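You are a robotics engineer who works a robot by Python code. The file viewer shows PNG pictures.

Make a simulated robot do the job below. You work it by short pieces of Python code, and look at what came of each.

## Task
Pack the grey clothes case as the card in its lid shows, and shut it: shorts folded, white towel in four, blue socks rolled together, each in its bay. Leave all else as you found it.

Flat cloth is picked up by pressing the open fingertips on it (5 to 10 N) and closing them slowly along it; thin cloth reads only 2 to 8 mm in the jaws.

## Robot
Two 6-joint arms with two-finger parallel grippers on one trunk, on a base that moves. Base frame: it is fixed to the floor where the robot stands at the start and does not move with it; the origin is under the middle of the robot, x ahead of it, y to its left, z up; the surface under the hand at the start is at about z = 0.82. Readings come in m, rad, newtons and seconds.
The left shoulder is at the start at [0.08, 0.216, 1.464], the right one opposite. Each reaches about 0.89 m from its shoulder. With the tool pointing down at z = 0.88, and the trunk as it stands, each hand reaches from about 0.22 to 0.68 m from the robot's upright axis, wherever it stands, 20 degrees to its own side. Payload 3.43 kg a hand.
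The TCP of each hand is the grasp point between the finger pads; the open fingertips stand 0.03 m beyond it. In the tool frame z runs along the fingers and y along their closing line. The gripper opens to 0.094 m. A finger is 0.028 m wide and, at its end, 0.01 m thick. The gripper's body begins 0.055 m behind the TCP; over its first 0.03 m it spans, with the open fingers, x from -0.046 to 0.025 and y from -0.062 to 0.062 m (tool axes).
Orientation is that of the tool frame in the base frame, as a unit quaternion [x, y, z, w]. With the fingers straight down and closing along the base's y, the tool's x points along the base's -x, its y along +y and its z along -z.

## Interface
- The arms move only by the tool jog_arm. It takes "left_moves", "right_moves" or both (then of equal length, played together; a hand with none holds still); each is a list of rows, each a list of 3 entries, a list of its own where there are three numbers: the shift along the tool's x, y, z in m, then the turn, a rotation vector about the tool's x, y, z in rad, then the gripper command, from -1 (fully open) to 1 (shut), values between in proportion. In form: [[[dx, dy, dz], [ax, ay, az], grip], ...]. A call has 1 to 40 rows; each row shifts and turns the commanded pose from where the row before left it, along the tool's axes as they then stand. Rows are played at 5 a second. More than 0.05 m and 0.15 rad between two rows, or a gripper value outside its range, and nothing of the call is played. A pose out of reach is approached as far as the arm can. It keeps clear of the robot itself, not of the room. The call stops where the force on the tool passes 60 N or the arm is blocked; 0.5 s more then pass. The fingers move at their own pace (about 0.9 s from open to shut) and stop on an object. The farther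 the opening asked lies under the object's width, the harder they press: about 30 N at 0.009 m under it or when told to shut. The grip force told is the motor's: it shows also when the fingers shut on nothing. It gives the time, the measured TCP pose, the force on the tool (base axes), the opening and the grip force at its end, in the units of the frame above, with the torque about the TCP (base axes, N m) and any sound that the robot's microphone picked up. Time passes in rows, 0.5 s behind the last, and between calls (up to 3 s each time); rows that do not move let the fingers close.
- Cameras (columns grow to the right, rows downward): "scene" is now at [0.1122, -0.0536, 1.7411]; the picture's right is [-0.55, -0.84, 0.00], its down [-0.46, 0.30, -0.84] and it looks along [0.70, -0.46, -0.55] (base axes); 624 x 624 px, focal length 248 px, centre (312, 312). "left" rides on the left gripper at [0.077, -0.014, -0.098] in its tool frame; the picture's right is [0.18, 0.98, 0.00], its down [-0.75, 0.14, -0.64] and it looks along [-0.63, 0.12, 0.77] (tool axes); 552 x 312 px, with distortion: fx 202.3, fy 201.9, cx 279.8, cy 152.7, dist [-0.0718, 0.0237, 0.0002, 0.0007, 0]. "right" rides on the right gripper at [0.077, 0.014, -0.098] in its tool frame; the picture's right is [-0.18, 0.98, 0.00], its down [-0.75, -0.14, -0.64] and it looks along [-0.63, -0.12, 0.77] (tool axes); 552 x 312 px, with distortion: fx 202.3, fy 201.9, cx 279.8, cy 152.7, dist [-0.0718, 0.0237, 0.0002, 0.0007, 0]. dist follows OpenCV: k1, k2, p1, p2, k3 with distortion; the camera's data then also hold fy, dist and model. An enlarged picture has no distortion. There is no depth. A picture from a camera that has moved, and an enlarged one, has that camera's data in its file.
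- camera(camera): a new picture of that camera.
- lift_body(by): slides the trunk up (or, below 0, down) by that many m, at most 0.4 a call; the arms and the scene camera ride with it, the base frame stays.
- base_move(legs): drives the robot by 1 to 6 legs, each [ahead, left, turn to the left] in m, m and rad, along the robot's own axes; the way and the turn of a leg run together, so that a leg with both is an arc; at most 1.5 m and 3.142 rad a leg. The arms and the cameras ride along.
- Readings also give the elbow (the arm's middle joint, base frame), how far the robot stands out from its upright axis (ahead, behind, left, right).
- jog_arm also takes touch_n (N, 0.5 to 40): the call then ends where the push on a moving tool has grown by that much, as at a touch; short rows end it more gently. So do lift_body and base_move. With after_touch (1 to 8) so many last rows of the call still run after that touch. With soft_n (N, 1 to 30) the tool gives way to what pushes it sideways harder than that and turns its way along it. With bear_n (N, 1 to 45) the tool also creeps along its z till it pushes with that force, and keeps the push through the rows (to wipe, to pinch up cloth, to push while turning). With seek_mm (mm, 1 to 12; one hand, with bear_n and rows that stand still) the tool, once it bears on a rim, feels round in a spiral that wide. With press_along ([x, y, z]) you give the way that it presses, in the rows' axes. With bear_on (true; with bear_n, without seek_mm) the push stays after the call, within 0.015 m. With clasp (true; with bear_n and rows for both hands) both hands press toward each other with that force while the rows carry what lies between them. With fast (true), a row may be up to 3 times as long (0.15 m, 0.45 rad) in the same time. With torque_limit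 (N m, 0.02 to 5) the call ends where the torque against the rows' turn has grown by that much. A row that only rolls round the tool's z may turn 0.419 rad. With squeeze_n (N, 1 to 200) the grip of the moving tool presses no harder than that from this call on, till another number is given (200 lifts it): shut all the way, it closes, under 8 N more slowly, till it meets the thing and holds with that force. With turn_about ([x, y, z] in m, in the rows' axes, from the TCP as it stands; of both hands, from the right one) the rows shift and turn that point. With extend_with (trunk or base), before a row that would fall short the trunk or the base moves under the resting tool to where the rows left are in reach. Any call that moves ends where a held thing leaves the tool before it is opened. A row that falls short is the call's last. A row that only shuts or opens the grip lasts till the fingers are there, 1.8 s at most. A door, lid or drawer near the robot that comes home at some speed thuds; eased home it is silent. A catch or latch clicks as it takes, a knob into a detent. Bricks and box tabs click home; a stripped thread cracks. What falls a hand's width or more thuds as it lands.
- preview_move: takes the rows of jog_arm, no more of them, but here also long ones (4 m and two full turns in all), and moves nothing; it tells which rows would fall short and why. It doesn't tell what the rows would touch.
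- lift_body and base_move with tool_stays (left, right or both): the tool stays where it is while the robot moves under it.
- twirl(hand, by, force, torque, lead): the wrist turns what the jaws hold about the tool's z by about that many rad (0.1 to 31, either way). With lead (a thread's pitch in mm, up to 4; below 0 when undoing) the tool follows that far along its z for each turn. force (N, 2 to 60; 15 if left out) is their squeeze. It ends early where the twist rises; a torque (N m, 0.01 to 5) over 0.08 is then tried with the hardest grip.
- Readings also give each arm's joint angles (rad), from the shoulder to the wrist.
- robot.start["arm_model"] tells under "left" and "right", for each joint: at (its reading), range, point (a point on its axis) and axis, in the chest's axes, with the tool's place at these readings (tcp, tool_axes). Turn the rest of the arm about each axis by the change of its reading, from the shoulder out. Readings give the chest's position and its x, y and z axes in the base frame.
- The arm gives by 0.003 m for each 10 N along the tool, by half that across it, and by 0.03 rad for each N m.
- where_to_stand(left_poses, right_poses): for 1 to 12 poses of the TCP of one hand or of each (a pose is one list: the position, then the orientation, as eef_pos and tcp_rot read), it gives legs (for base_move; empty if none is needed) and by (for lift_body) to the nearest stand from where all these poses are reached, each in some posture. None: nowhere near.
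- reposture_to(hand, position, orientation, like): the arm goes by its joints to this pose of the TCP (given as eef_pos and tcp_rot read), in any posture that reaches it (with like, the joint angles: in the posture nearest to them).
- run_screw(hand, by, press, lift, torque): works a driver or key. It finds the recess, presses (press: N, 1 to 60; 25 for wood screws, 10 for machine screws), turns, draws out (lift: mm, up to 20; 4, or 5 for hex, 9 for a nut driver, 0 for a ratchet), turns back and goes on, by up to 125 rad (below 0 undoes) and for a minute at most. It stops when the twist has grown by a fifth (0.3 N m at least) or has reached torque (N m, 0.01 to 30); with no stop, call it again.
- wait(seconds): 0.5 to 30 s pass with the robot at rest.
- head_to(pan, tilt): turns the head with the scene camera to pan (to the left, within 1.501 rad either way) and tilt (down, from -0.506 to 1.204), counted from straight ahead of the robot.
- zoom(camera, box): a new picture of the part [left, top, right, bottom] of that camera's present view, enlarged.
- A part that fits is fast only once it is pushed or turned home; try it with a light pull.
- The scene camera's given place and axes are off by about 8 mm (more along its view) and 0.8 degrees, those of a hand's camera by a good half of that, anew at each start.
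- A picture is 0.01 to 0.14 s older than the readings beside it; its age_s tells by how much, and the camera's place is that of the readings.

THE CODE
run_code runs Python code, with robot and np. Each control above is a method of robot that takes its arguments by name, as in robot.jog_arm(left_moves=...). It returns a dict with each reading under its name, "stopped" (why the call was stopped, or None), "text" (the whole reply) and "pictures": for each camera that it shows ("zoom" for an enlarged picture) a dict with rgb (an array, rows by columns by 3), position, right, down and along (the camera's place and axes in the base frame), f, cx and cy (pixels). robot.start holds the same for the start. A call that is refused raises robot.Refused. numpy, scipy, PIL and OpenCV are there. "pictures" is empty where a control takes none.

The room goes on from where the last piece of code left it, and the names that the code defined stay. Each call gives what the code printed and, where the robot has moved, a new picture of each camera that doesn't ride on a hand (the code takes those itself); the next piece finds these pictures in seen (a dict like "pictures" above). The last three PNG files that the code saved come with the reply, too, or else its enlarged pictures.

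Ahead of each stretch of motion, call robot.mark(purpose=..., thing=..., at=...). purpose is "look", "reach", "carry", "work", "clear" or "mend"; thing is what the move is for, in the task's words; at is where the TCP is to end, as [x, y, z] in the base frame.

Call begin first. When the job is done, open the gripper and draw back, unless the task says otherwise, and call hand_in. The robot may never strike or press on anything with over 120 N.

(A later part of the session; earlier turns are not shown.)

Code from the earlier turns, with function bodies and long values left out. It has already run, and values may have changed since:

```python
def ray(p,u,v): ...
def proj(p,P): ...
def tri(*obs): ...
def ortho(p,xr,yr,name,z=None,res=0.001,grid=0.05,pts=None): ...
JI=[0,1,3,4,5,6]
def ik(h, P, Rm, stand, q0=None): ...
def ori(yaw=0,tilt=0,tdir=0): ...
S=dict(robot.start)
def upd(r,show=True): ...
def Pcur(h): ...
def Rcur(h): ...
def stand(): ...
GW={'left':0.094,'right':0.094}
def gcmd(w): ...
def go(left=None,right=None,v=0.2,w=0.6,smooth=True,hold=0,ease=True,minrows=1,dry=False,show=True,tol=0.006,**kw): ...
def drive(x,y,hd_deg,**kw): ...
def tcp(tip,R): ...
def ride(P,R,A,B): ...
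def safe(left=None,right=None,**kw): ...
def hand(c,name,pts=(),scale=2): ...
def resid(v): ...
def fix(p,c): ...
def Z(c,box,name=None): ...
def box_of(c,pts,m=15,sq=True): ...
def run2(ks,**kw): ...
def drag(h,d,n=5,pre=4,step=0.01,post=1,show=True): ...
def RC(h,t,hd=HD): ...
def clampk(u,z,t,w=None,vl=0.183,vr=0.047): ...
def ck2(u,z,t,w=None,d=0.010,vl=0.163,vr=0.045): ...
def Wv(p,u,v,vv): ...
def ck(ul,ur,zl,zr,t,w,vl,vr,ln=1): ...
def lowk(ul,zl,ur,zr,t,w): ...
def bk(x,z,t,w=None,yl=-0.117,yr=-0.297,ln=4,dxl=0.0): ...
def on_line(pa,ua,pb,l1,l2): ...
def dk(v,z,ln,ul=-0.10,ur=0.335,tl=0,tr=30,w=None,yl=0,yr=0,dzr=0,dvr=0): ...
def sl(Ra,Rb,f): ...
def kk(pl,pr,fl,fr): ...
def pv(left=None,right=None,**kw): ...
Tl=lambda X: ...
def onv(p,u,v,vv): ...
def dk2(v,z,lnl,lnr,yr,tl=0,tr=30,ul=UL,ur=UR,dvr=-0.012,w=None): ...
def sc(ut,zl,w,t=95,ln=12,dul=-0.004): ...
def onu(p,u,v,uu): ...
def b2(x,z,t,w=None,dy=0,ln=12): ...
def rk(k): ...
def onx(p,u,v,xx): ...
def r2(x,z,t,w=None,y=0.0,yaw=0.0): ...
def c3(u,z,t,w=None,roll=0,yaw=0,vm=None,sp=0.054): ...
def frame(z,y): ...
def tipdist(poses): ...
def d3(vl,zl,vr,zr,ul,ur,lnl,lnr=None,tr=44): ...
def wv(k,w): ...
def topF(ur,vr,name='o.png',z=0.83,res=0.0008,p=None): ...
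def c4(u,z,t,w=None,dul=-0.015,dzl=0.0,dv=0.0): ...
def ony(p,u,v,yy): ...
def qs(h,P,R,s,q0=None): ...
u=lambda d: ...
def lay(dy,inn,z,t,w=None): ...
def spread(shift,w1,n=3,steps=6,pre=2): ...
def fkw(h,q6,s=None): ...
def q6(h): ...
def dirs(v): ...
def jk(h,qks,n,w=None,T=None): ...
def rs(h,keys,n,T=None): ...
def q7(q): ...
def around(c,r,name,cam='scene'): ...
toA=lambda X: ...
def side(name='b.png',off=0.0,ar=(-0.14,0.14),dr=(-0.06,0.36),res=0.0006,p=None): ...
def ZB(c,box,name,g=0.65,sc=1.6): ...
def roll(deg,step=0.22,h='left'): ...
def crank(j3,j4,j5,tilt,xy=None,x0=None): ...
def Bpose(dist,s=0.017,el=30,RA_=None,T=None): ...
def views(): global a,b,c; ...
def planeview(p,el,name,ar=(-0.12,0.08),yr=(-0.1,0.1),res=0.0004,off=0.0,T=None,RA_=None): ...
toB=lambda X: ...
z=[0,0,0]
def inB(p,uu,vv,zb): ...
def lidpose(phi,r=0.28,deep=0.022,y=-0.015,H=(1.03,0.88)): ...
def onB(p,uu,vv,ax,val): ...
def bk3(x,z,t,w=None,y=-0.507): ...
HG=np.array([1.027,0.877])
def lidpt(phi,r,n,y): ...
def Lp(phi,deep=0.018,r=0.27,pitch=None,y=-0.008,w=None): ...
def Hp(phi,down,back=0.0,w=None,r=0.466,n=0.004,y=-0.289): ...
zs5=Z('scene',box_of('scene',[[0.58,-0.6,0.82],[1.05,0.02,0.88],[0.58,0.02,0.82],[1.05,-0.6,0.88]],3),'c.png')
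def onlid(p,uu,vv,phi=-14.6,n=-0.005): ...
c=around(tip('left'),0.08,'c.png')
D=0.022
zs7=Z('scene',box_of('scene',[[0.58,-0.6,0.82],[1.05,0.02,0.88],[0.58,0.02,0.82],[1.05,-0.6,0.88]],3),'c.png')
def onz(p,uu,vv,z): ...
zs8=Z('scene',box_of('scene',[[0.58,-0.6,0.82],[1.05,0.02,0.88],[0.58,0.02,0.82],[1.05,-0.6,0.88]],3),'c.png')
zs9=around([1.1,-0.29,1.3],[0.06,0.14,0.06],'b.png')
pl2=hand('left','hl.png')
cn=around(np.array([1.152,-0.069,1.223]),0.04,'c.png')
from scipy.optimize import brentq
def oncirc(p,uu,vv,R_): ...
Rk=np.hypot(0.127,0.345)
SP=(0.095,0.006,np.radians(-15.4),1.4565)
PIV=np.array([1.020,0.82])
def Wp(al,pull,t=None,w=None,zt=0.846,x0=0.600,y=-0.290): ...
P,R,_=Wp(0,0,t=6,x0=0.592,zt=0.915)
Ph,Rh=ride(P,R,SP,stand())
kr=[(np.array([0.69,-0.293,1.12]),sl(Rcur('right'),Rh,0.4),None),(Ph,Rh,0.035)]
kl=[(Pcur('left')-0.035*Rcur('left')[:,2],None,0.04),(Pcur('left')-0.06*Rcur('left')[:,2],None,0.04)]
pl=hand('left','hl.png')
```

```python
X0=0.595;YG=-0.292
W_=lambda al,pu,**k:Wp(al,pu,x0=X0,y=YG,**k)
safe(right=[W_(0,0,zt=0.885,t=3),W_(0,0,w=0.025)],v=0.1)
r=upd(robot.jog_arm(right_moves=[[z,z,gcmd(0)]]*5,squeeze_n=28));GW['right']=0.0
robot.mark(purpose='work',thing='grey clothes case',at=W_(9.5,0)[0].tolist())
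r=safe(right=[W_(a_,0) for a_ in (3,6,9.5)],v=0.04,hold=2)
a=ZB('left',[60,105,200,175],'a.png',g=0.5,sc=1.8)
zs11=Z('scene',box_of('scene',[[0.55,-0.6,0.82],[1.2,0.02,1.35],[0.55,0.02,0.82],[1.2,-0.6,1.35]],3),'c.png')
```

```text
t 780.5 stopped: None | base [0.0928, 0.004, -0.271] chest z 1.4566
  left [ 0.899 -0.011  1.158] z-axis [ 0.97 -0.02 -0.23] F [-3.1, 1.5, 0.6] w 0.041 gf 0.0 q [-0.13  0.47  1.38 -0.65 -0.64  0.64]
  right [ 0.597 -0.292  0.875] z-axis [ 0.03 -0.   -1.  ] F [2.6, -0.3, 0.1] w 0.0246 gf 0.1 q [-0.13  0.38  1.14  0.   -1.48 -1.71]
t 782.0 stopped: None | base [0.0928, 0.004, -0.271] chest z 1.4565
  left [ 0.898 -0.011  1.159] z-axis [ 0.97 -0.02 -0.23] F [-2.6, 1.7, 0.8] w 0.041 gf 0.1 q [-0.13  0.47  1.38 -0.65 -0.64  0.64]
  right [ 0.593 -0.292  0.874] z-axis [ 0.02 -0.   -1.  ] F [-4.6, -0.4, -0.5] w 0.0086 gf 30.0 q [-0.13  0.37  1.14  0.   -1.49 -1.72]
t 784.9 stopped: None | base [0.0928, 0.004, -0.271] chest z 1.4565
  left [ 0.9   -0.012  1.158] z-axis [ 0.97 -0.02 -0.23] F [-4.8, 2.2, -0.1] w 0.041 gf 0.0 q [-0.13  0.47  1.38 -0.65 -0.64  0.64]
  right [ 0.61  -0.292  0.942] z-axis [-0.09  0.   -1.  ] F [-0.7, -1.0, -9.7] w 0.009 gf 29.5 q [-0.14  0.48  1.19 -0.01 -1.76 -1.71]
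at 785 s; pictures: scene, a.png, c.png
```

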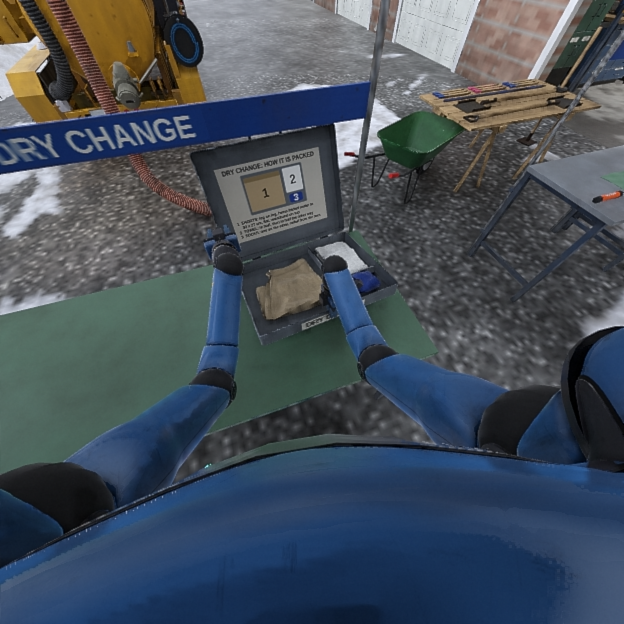

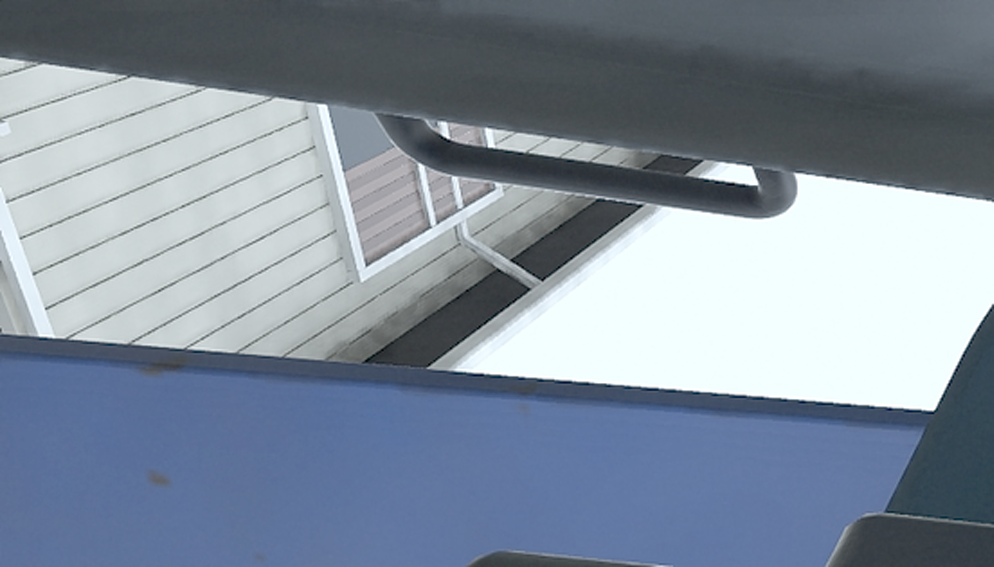

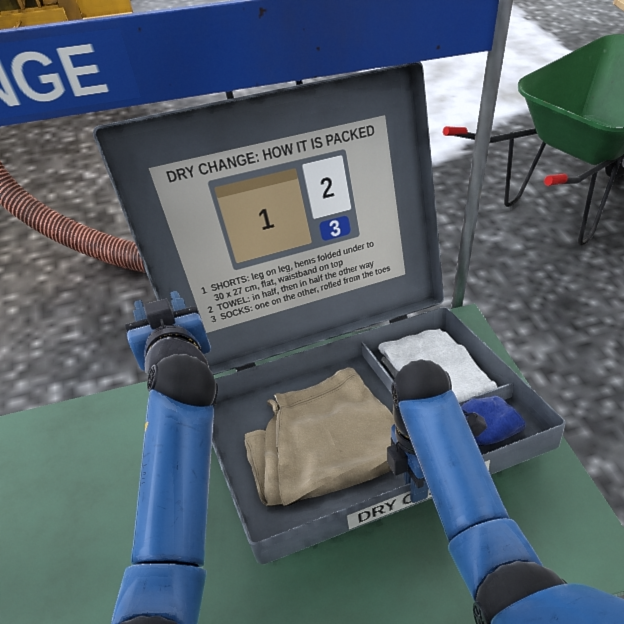

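```python
s=1.8
def oncirc2(p,uu,vv,C,R_):
    o,d=ray(p,uu,vv);f=lambda t:np.hypot((o+t*d)[0]-C[0],(o+t*d)[2]-C[1])-R_
    return (o+d*brentq(f,0.25,0.9)).round(4)
for uu,vv in [(460,158),(600,180),(745,201)]: print('bar centre',oncirc2(a,uu/s,vv/s,PIV,0.5268))
print('left post y',ony(a,776/s,180/s,-0.232),'right post',ony(a,405/s,122/s,-0.352))
print('rust',tri((a,525/s,408/s),(zs9,245,258)),tri((a,158/s,370/s),(zs9,409,234)))
print('banner edge',onx(a,525/s,397/s,1.12),onx(a,158/s,364/s,1.111))
```

```text
bar centre [ 1.229 -0.337  1.304]
bar centre [ 1.228 -0.292  1.304]
bar centre [ 1.229 -0.244  1.304]
left post y [ 1.226 -0.232  1.293] right post [ 1.228 -0.352  1.293]
rust (array([ 1.117, -0.253,  1.325]), [0.0011492370687010984, 0.0011492370687010813]) (array([ 1.11 , -0.341,  1.324]), [0.0016233864391729106, 0.0016233864391728614])
banner edge [ 1.12  -0.253  1.324] [ 1.111 -0.34   1.323]
at 785 s; pictures: none, as the robot has not moved
```

```python
robot.mark(purpose='work',thing='grey clothes case',at=W_(0,0.125)[0].tolist())
r=safe(right=[W_(9.7,0.03),W_(9.7,0.12)],v=0.025,touch_n=35,hold=1)
a=ZB('left',[0,130,200,230],'a.png',g=0.5,sc=1.8)
zs11=Z('scene',box_of('scene',[[0.45,-0.6,0.82],[1.2,0.02,1.35],[0.45,0.02,0.82],[1.2,-0.6,1.35]],3),'c.png')
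```

```text
t 790.9 stopped: None | base [0.0928, 0.004, -0.271] chest z 1.4565
  left [ 0.9   -0.012  1.157] z-axis [ 0.97 -0.02 -0.23] F [-1.0, 3.0, 1.4] w 0.041 gf 0.0 q [-0.13  0.47  1.38 -0.65 -0.64  0.64]
  right [ 0.493 -0.292  0.949] z-axis [-0.1  0.  -1. ] F [6.6, 1.7, -12.3] w 0.009 gf 29.8 q [-0.1   0.15  1.7  -0.01 -1.94 -1.74]
at 791 s; pictures: scene, a.png, c.png
```

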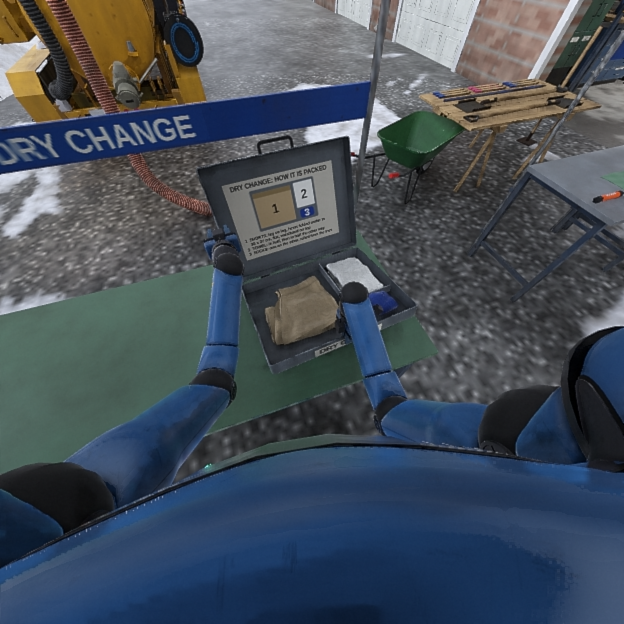

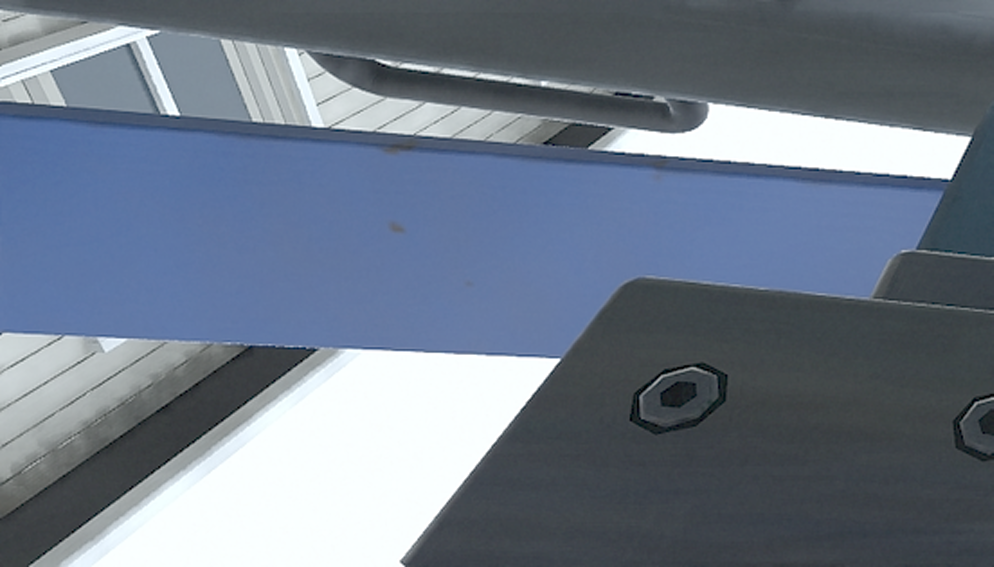

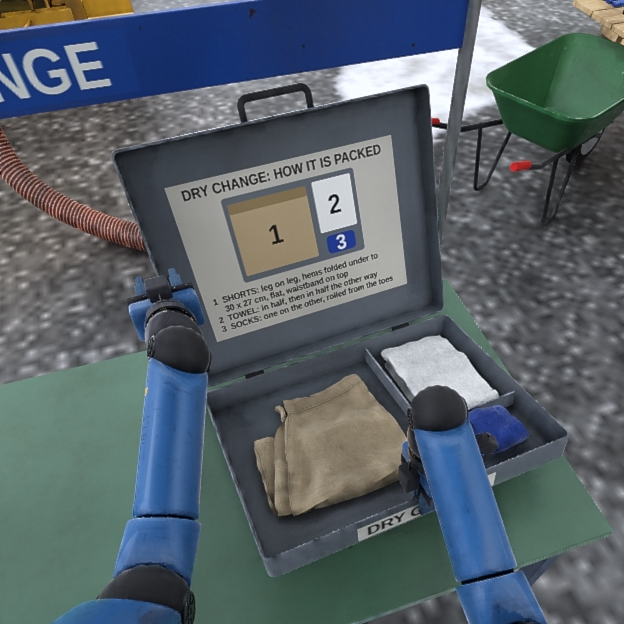

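```python
print('bar right end',tri((a,385/s,76/s),(zs11,302,87)),'left end',tri((a,672/s,116/s),(zs11,247,97)))
r=safe(right=[W_(8,0.126),W_(5,0.127),W_(2,0.127)],v=0.045)
r=safe(right=[W_(0,0.127)],v=0.015,hold=1)
zs12=Z('scene',box_of('scene',[[0.45,-0.6,0.82],[1.1,0.02,1.35],[0.45,0.02,0.82],[1.1,-0.6,1.35]],3),'c.png')
pl=hand('left','hl.png')
```

```text
bar right end (array([ 1.119, -0.345,  1.298]), [0.0009233022891078117, 0.0009233022891078691]) left end (array([ 1.121, -0.248,  1.299]), [0.0019679256777795653, 0.0019679256777797665])
t 793.5 stopped: None | base [0.0928, 0.004, -0.271] chest z 1.4565
  left [ 0.9   -0.012  1.157] z-axis [ 0.97 -0.02 -0.23] F [-1.2, 1.0, 1.3] w 0.041 gf 0.1 q [-0.13  0.47  1.38 -0.65 -0.64  0.64]
  right [ 0.47  -0.293  0.891] z-axis [ 0.02  0.   -1.  ] F [4.8, -2.0, -8.3] w 0.009 gf 30.3 q [-0.08  0.01  1.68  0.   -1.68 -1.76]
t 795.4 stopped: None | base [0.0928, 0.004, -0.271] chest z 1.4565
  left [ 0.9   -0.012  1.158] z-axis [ 0.97 -0.02 -0.23] F [-1.2, 0.2, 1.0] w 0.041 gf 0.1 q [-0.13  0.47  1.38 -0.65 -0.64  0.64]
  right [ 0.467 -0.292  0.875] z-axis [ 0.04 -0.   -1.  ] F [4.3, -2.2, -9.3] w 0.0086 gf 29.9 q [-0.08 -0.01  1.65  0.   -1.61 -1.76]
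at 796 s; pictures: scene, c.png, hl.png
```

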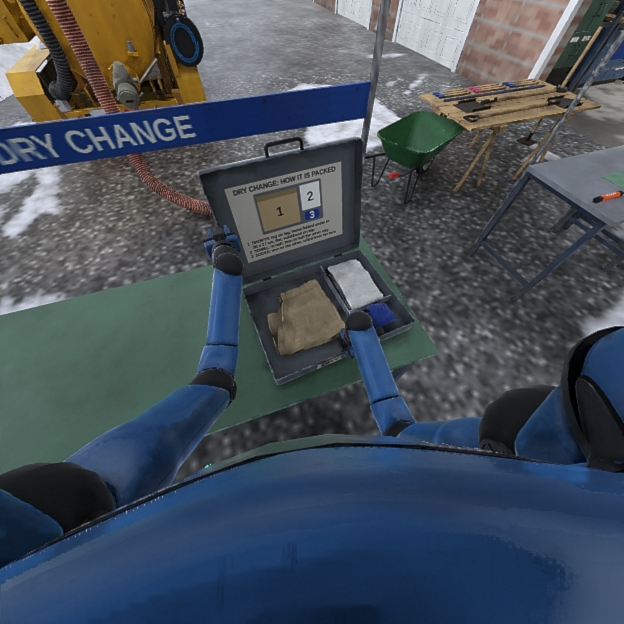

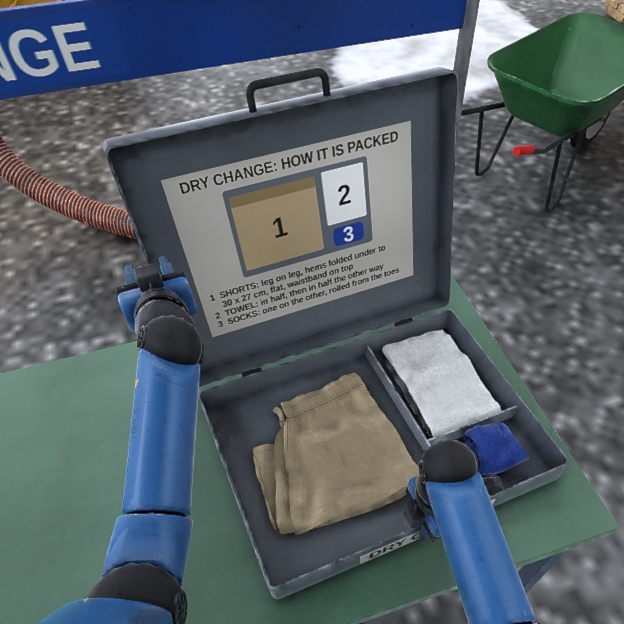

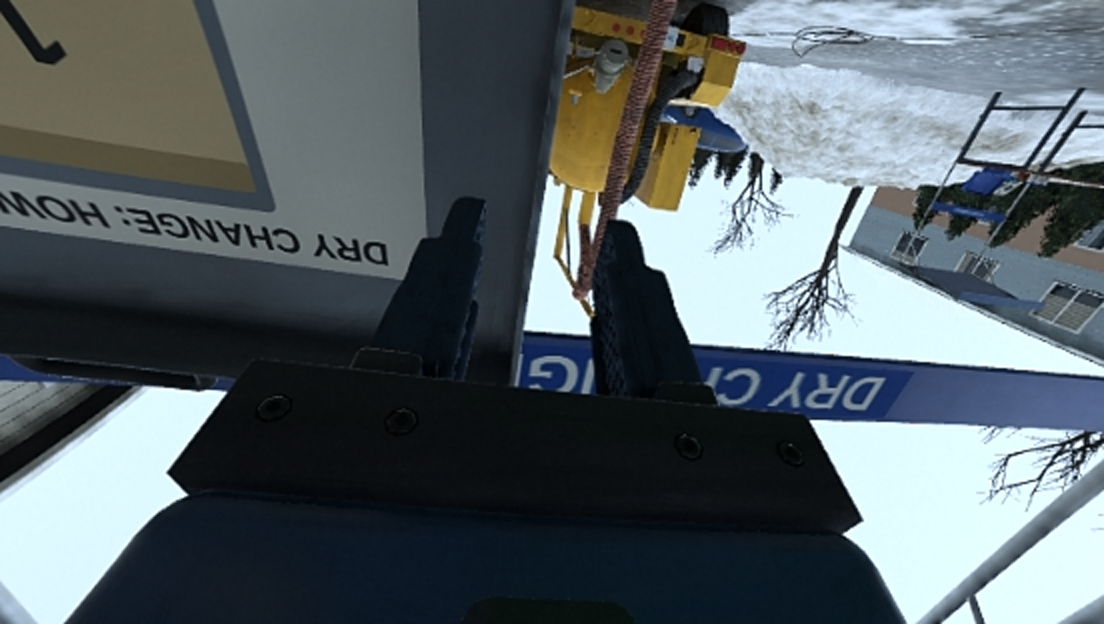

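```python
safe(right=[(Pcur('right')+[0,0,-0.003],None,None)],v=0.01,hold=1)
robot.mark(purpose='clear',thing='grey clothes case',at=(Pcur('right')+[0,0,0.06]).tolist())
go(right=[(None,None,0.03)],hold=1,squeeze_n=200)
zs13=Z('scene',box_of('scene',[[0.45,-0.6,0.82],[0.95,0.02,0.88],[0.45,0.02,0.82],[0.95,-0.6,0.88]],3))
ortho(zs13,(0.425,0.955),(-0.62,0.04),'o.png',z=0.87,res=0.0008)
ortho(zs5,(0.55,1.08),(-0.62,0.04),'a.png',z=0.87,res=0.0008)
pl=hand('left',None);zs14=around([1.02,-0.29,1.31],[0.04,0.1,0.04],'b.png')
print(tri((zs12,162,180),(pl,428/2,281/2)))
```

```text
t 796.3 stopped: None | base [0.0928, 0.004, -0.271] chest z 1.4566
  left [ 0.899 -0.011  1.158] z-axis [ 0.97 -0.02 -0.23] F [-1.2, 0.1, 0.6] w 0.041 gf 0.1 q [-0.13  0.47  1.38 -0.65 -0.64  0.64]
  right [ 0.467 -0.292  0.875] z-axis [ 0.04 -0.   -1.  ] F [2.7, -2.5, -3.5] w 0.0086 gf 30.5 q [-0.08 -0.01  1.65  0.   -1.61 -1.76]
t 798.3 stopped: None | base [0.0928, 0.004, -0.271] chest z 1.4566
  left [ 0.899 -0.011  1.158] z-axis [ 0.97 -0.02 -0.23] F [-1.0, 0.4, 0.8] w 0.041 gf 0.1 q [-0.13  0.47  1.38 -0.65 -0.64  0.64]
  right [ 0.467 -0.292  0.875] z-axis [ 0.03 -0.01 -1.  ] F [2.6, -1.0, 0.1] w 0.0294 gf 0.1 q [-0.08 -0.    1.65  0.   -1.61 -1.76]
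(array([ 1.029, -0.078,  1.222]), [0.0007045825621673341, 0.0007045825621673246])
at 798 s; pictures: scene, o.png, a.png, b.png
```

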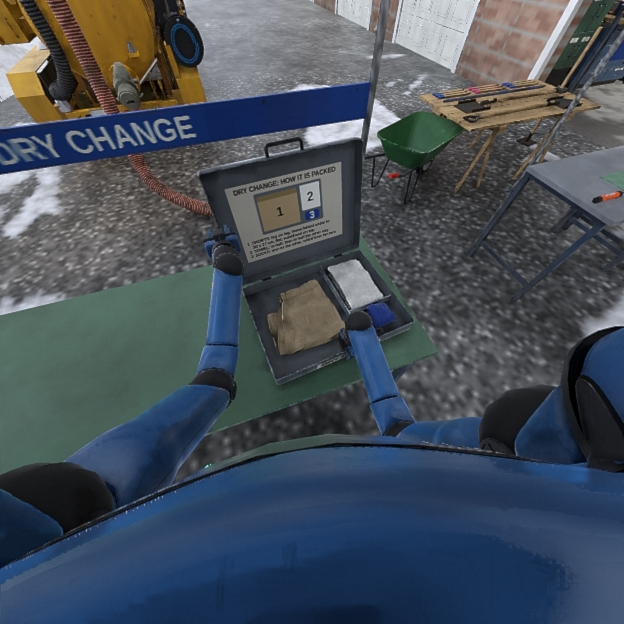

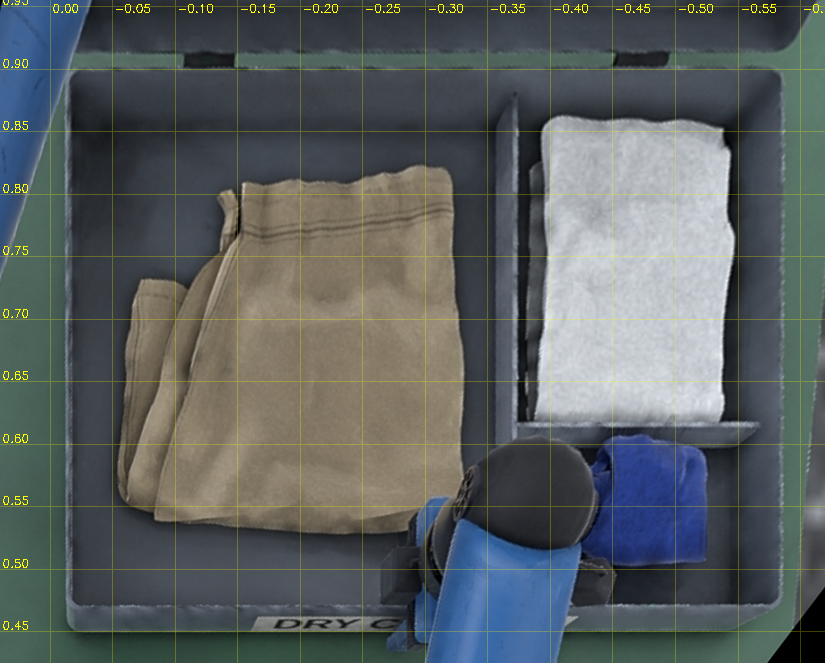

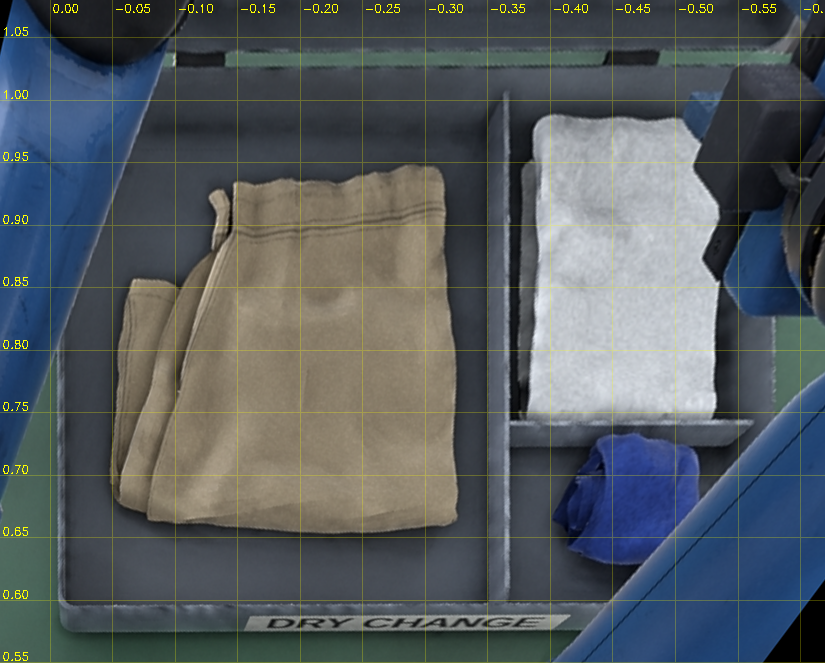

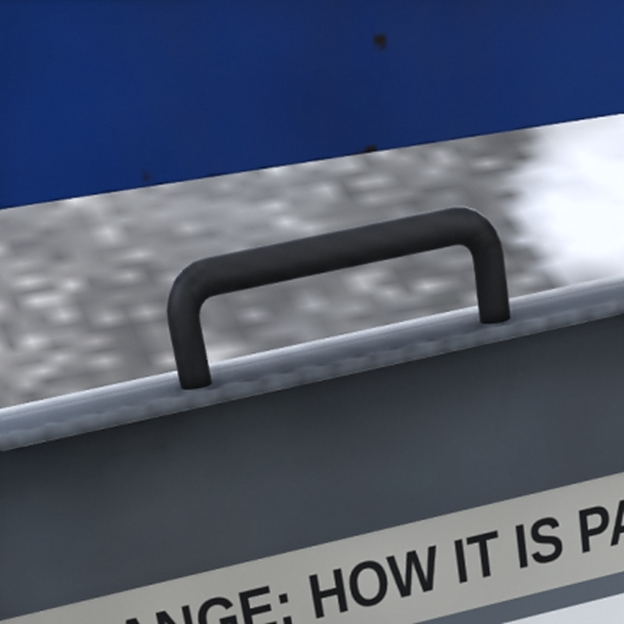

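```python
HG=np.array([0.902,0.877]);YW=-0.0145;YH=-0.295
robot.mark(purpose='reach',thing='lid of the case',at=Lp(-14.6,deep=D,y=YW)[0].tolist())
Pw,Rw,_=Hp(38,32,0.08,y=YH,r=0.470)
kr=[(Pcur('right')+[0,0,0.06],None,None),(np.array([0.51,YH,1.10]),sl(Rcur('right'),Rw,0.5),None),(Pw,Rw,0.04)]
kl=[Lp(-14.6,deep=-0.025,y=YW,w=0.04),Lp(-14.6,deep=0.0,y=YW,w=0.035),Lp(-14.6,deep=D,y=YW,w=0.025)]
safe(kl,kr,v=0.22,w=0.6)
r=upd(robot.jog_arm(left_moves=[[z,z,gcmd(0)]]*5,squeeze_n=22));GW['left']=0.0
robot.mark(purpose='work',thing='lid of the case',at=Lp(38,deep=D,pitch=27,y=YW)[0].tolist())
pit=lambda p_:-14.6+(p_+14.6)*0.8
r=safe([Lp(p_,deep=D,y=YW,pitch=pit(p_)) for p_ in(-10,-5,0,5,10,15)],v=0.08,hold=2)
print(S.get('left_mean force'))
pl=hand('left','hl.png')
```

```text
left rows 12 max err 0.000 at 0 min elbow z 1.15 max dq 0.05 end q [-0.1   0.65  1.04 -0.77 -0.52  0.8 ]
right rows 12 max err 0.003 at 12 min elbow z 1.09 max dq 0.14 end q [ 0.    0.27  2.57  0.24 -1.84 -1.66]
min arm gap 0.34 at 9
right hand would fall short: row 11, 12 (row 11: joint 3 at its end (1 is at the shoulder); short by 0.007 m and 0.017 rad; the last pose is in reach with the trunk moved by 0.05 m; with extend_with the robot looks for a place from which the rows are in reach)
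Traceback (most recent call last):
  File "code312", line 6, in <module>
    safe(kl,kr,v=0.22,w=0.6)
    ~~~~^^^^^^^^^^^^^^^^^^^^
  File "code28", line 12, in safe
    check(poses);print(t);raise Exception('not played')
                          ^^^^^^^^^^^^^^^^^^^^^^^^^^^^^
Exception: not played
at 798 s; pictures: scene
```

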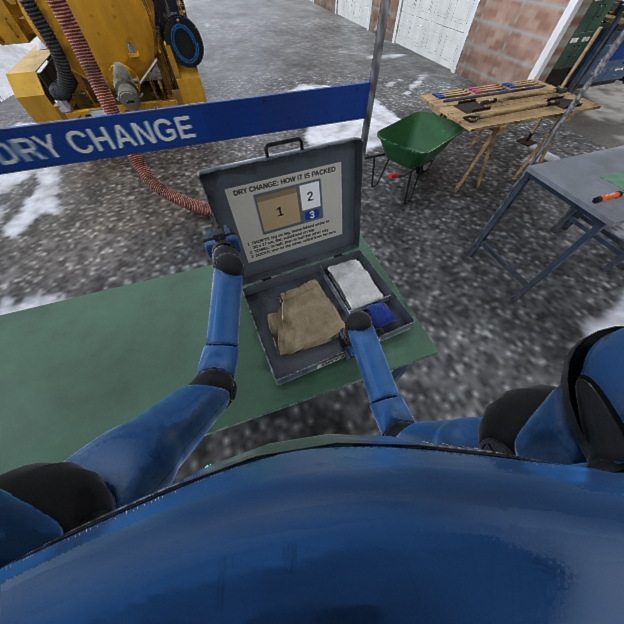

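```python
Pw,Rw,_=Hp(34,32,0.07,y=YH,r=0.470)
kr=[(Pcur('right')+[0,0,0.06],None,None),(np.array([0.52,YH,1.10]),sl(Rcur('right'),Rw,0.5),None),(Pw,Rw,0.04)]
safe(kl,kr,v=0.22,w=0.6)
r=upd(robot.jog_arm(left_moves=[[z,z,gcmd(0)]]*5,squeeze_n=22));GW['left']=0.0
robot.mark(purpose='work',thing='lid of the case',at=Lp(34,deep=D,pitch=24,y=YW)[0].tolist())
pit=lambda p_:-14.6+(p_+14.6)*0.8
r=safe([Lp(p_,deep=D,y=YW,pitch=pit(p_)) for p_ in(-10,-5,0,5,10,15)],v=0.08,hold=2)
print(S.get('left_mean force'))
pl=hand('left','hl.png')
```

```text
t 801.5 stopped: None | base [0.0928, 0.004, -0.271] chest z 1.4566
  left [ 0.957 -0.015  1.142] z-axis [ 0.97 -0.   -0.25] F [-3.2, 2.5, -0.1] w 0.025 gf 0.0 q [-0.1   0.66  1.03 -0.78 -0.52  0.8 ]
  right [ 0.565 -0.296  1.312] z-axis [ 0.85  0.   -0.52] F [1.4, 1.7, -2.1] w 0.0406 gf 0.0 q [-0.01  0.34  2.49  0.23 -1.82 -1.65]
t 803.4 stopped: None | base [0.0928, 0.004, -0.271] chest z 1.4566
  left [ 0.957 -0.015  1.142] z-axis [ 0.97  0.   -0.25] F [-2.8, 1.6, 1.8] w 0.0038 gf 18.1 q [-0.1   0.66  1.03 -0.78 -0.52  0.8 ]
  right [ 0.565 -0.296  1.312] z-axis [ 0.85  0.   -0.52] F [1.4, 1.7, -2.1] w 0.0406 gf 0.1 q [-0.01  0.34  2.49  0.23 -1.82 -1.65]
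t 805.9 stopped: None | base [0.0928, 0.004, -0.271] chest z 1.4566
  left [ 0.818 -0.015  1.138] z-axis [0.99 0.   0.16] F [0.2, 0.5, 3.6] w 0.0038 gf 18.6 q [-0.22  0.24  1.42 -1.76 -0.49  1.69]
  right [ 0.565 -0.296  1.312] z-axis [ 0.85  0.   -0.52] F [1.6, 1.1, -1.0] w 0.0406 gf 0.1 q [-0.01  0.34  2.49  0.23 -1.82 -1.65]
[0.51, 0.61, 3.1]
at 806 s; pictures: scene, hl.png
```

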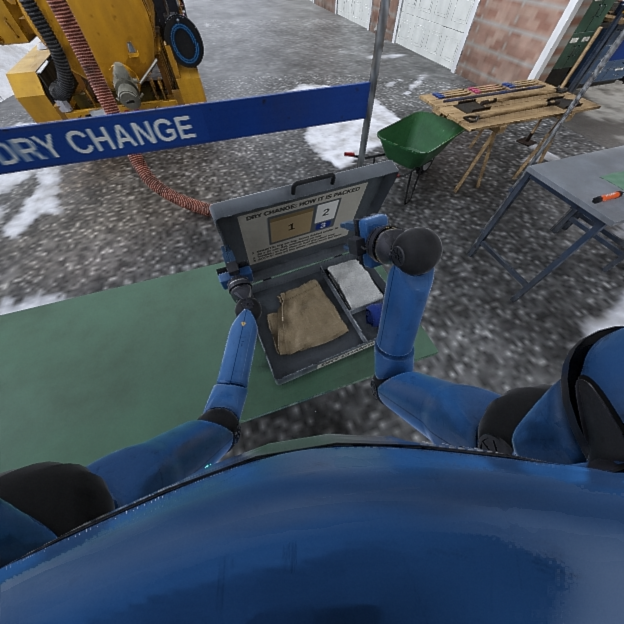

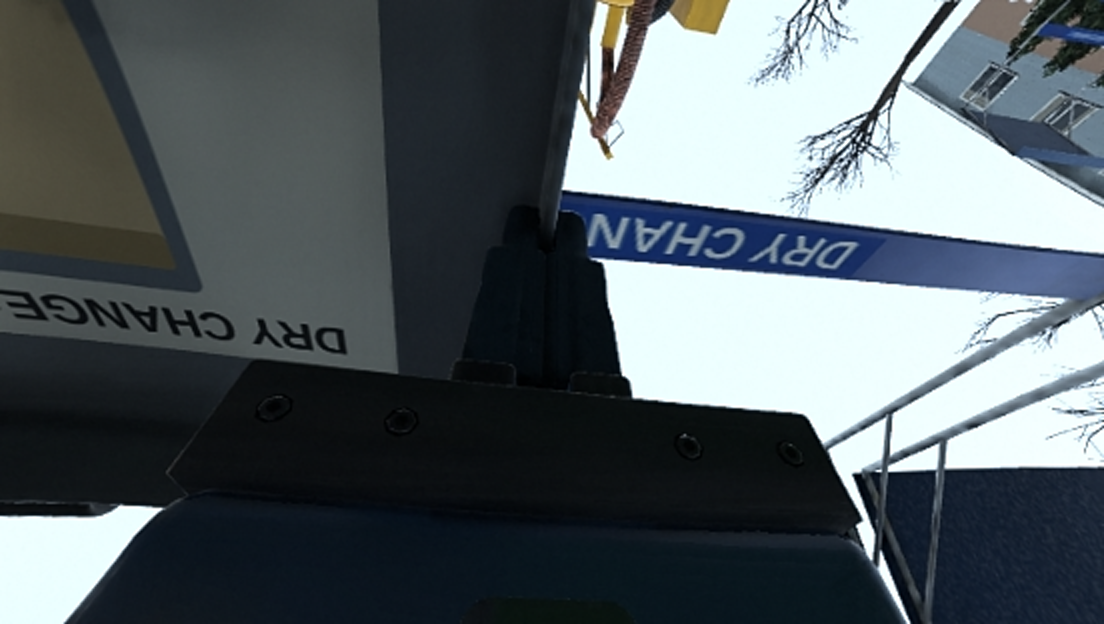

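```python
r=safe([Lp(p_,deep=D,y=YW,pitch=pit(p_)) for p_ in(20,25,30,34)],v=0.08,hold=2)
print(S.get('left_mean force'))
Hb=lidpt(34,0.470,0.004,YH)
pr=hand('right','hr.png',pts=[Hb+[0,d,0] for d in(-0.04,0,0.04)])
zs15=around(Hb,[0.05,0.1,0.05],'b.png');print(Hb,proj(zs15,np.array([Hb+[0,d,0] for d in(-0.06,0,0.06)])))
```

```text
t 807.8 stopped: None | base [0.0928, 0.004, -0.271] chest z 1.4566
  left [ 0.736 -0.015  1.097] z-axis [0.91 0.   0.41] F [-0.9, 0.6, 4.4] w 0.0038 gf 18.5 q [-0.3   0.11  1.3  -2.4  -0.81  2.31]
  right [ 0.564 -0.296  1.312] z-axis [ 0.85  0.   -0.52] F [2.3, 2.5, -1.8] w 0.0406 gf 0.1 q [-0.01  0.34  2.49  0.23 -1.82 -1.65]
[-1.03, 0.5, 3.69]
[ 0.642 -0.295  1.269] [[437.768 275.554]
 [303.741 316.019]
 [164.252 358.134]]
at 808 s; pictures: scene, hr.png, b.png
```

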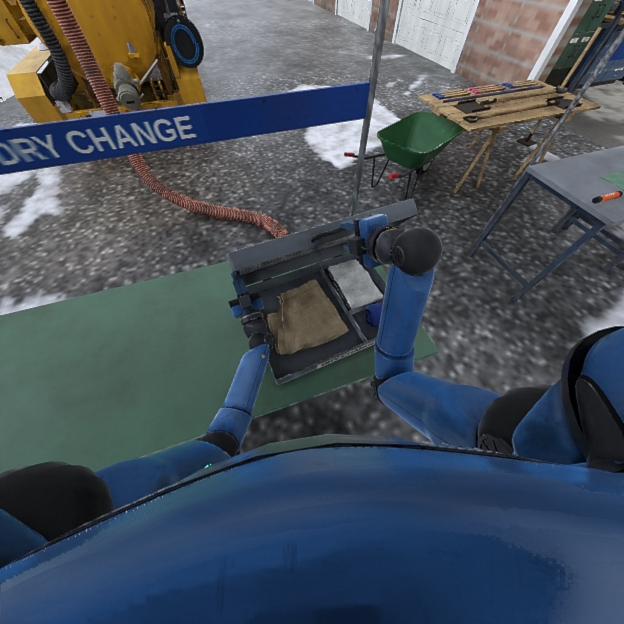

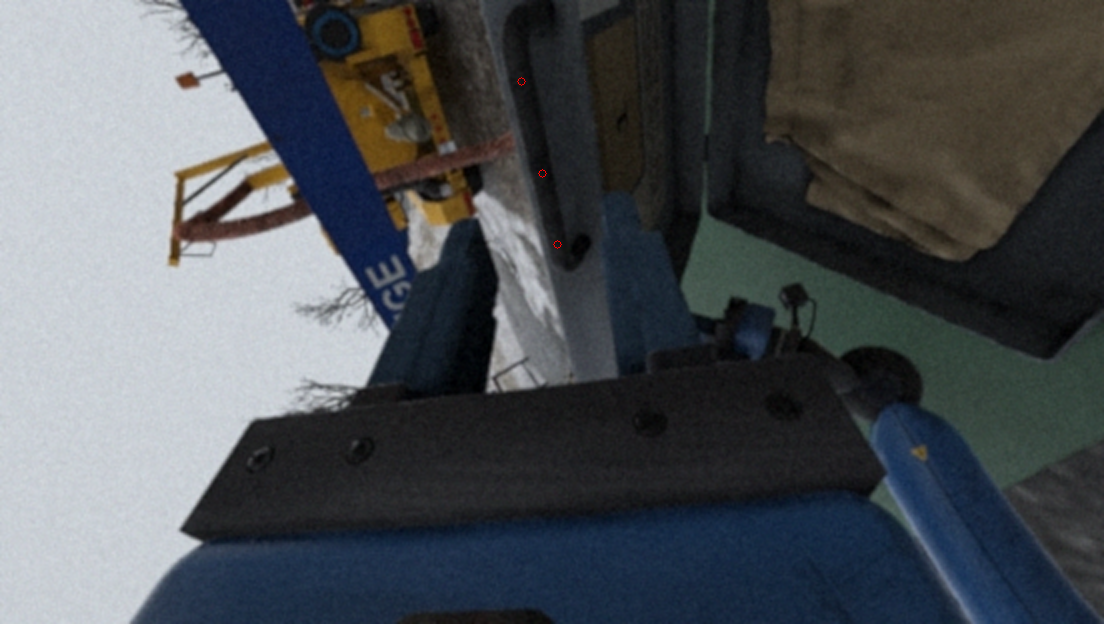

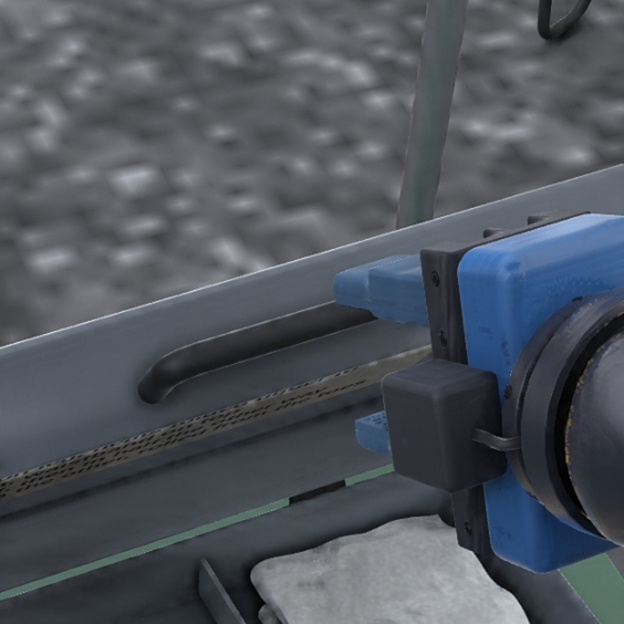

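```python
H_=lambda phi,down,back=0.0,w=None:Hp(phi,down,back,w,r=0.470,n=0.003,y=YH)
robot.mark(purpose='reach',thing='handle of the lid',at=H_(34,32)[0].tolist())
safe(right=[H_(34,32,0.0,0.028)],v=0.08)
r=upd(robot.jog_arm(right_moves=[[z,z,gcmd(0)]]*5,squeeze_n=25));GW['right']=0.0
pr=hand('right','hr.png');zs15=around(Hb,[0.05,0.1,0.05],'b.png')
```

```text
t 810.2 stopped: None | base [0.0928, 0.004, -0.271] chest z 1.4566
  left [ 0.736 -0.015  1.097] z-axis [0.91 0.   0.41] F [-0.9, 0.7, 4.4] w 0.0038 gf 18.6 q [-0.3   0.11  1.3  -2.39 -0.81  2.31]
  right [ 0.631 -0.295  1.276] z-axis [ 0.85 -0.   -0.53] F [2.2, -0.3, 0.5] w 0.0275 gf 0.1 q [-0.07  0.35  2.25  0.17 -1.6  -1.67]
t 811.9 stopped: None | base [0.0928, 0.004, -0.271] chest z 1.4566
  left [ 0.736 -0.015  1.097] z-axis [0.91 0.   0.41] F [-0.8, 1.9, 5.3] w 0.0038 gf 18.8 q [-0.3   0.11  1.3  -2.39 -0.81  2.31]
  right [ 0.632 -0.295  1.275] z-axis [ 0.85 -0.   -0.53] F [2.0, -0.5, 0.4] w 0.0118 gf 25.0 q [-0.07  0.36  2.25  0.17 -1.61 -1.67]
at 812 s; pictures: scene, hr.png, b.png
```

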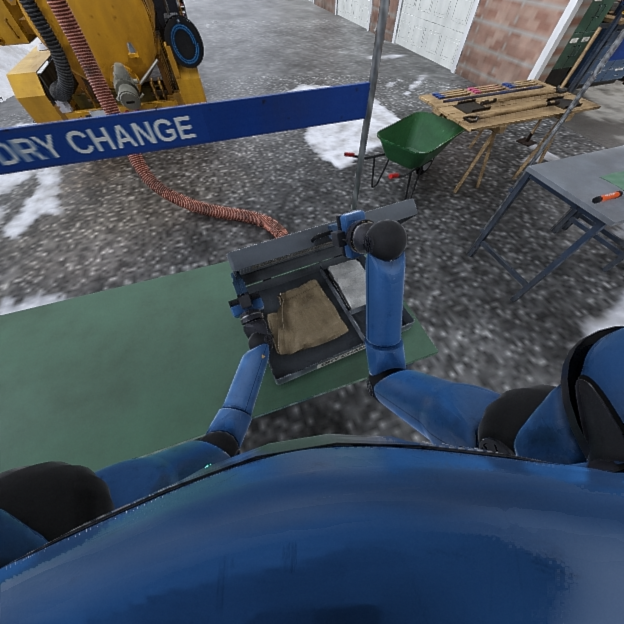

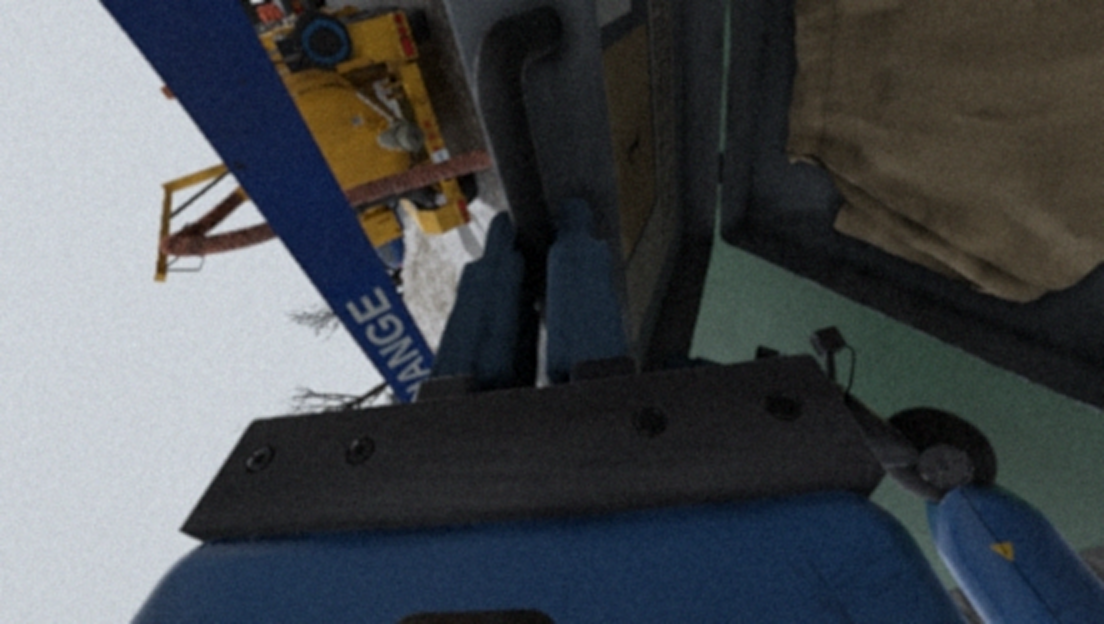

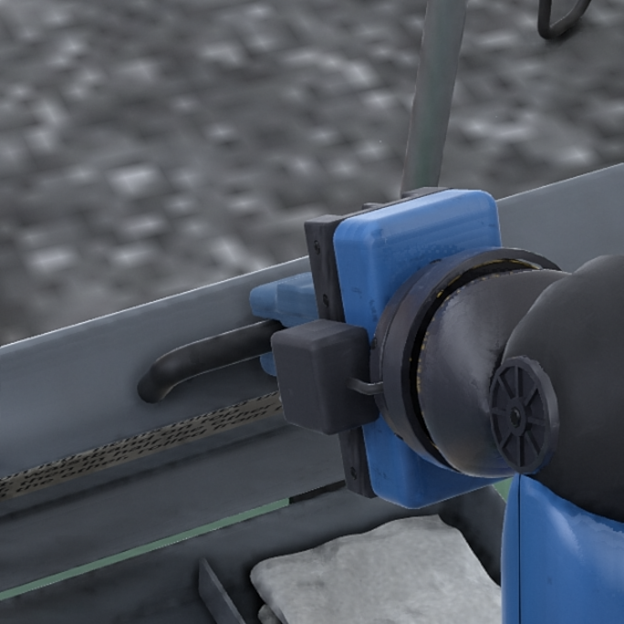

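```python
robot.mark(purpose='clear',thing='lid of the case',at=[0.68,0.25,1.08])
go([(None,None,0.03)],hold=1,squeeze_n=200)
Pw1=Pcur('left')-0.04*Rcur('left')[:,2];qw1=ik('left',Pw1,Rcur('left'),stand(),S['left_joint angles'])[0][JI]
kl=jk('left',[qw1,[0.12,0.0,1.55,-1.9,-0.6,1.9]],12,T=[0,0.3,1])
print(np.array([k[0] for k in kl]))
safe(kl,v=0.2,w=0.6)
robot.mark(purpose='work',thing='lid of the case',at=H_(90,50)[0].tolist())
dn=lambda p_:32+(p_-34)/56*18
r=safe(right=[H_(p_,dn(p_)) for p_ in(40,47,54,61,68,75,81,86)],v=0.13,hold=2)
print(S.get('right_mean force'))
pr=hand('right','hr.png');zs16=Z('scene',box_of('scene',[[0.42,-0.6,0.82],[0.95,0.02,0.93],[0.42,0.02,0.82],[0.95,-0.6,0.93]],3),'c.png')
```

```text
t 814.0 stopped: None | base [0.0928, 0.004, -0.271] chest z 1.4566
  left [ 0.736 -0.014  1.097] z-axis [0.91 0.   0.41] F [1.3, 1.5, 2.2] w 0.0298 gf 0.0 q [-0.3   0.11  1.3  -2.39 -0.81  2.31]
  right [ 0.632 -0.295  1.275] z-axis [ 0.85 -0.   -0.53] F [0.5, -0.7, 1.3] w 0.0118 gf 25.4 q [-0.07  0.36  2.25  0.17 -1.61 -1.67]
[[ 0.72  -0.018  1.09 ]
 [ 0.708 -0.017  1.083]
 [ 0.701 -0.014  1.08 ]
 [ 0.699 -0.011  1.081]
 [ 0.701 -0.002  1.083]
 [ 0.707  0.013  1.084]
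 [ 0.716  0.035  1.084]
 [ 0.726  0.062  1.083]
 [ 0.737  0.095  1.083]
 [ 0.747  0.133  1.082]
 [ 0.755  0.176  1.082]
 [ 0.761  0.222  1.084]]
t 816.8 stopped: None | base [0.0928, 0.004, -0.271] chest z 1.4566
  left [0.764 0.223 1.083] z-axis [0.9  0.4  0.16] F [-0.2, -0.8, 3.4] w 0.0298 gf 0.1 q [ 0.13  0.01  1.54 -1.89 -0.59  1.89]
  right [ 0.632 -0.295  1.275] z-axis [ 0.85 -0.   -0.53] F [0.2, -1.1, 1.1] w 0.0118 gf 25.4 q [-0.07  0.36  2.25  0.17 -1.61 -1.67]
t 821.2 stopped: None | base [0.0929, 0.004, -0.271] chest z 1.4565
  left [0.764 0.224 1.082] z-axis [0.9  0.4  0.16] F [0.2, 1.5, 2.2] w 0.0298 gf 0.1 q [ 0.12  0.01  1.54 -1.89 -0.59  1.89]
  right [ 0.426 -0.295  0.921] z-axis [ 0.66 -0.01 -0.75] F [4.2, 2.8, 1.3] w 0.0118 gf 24.9 q [ 0.11 -0.45  2.02  0.31 -0.9  -2.06]
[3.29, 2.24, 1.78]
at 821 s; pictures: scene, hr.png, c.png
```

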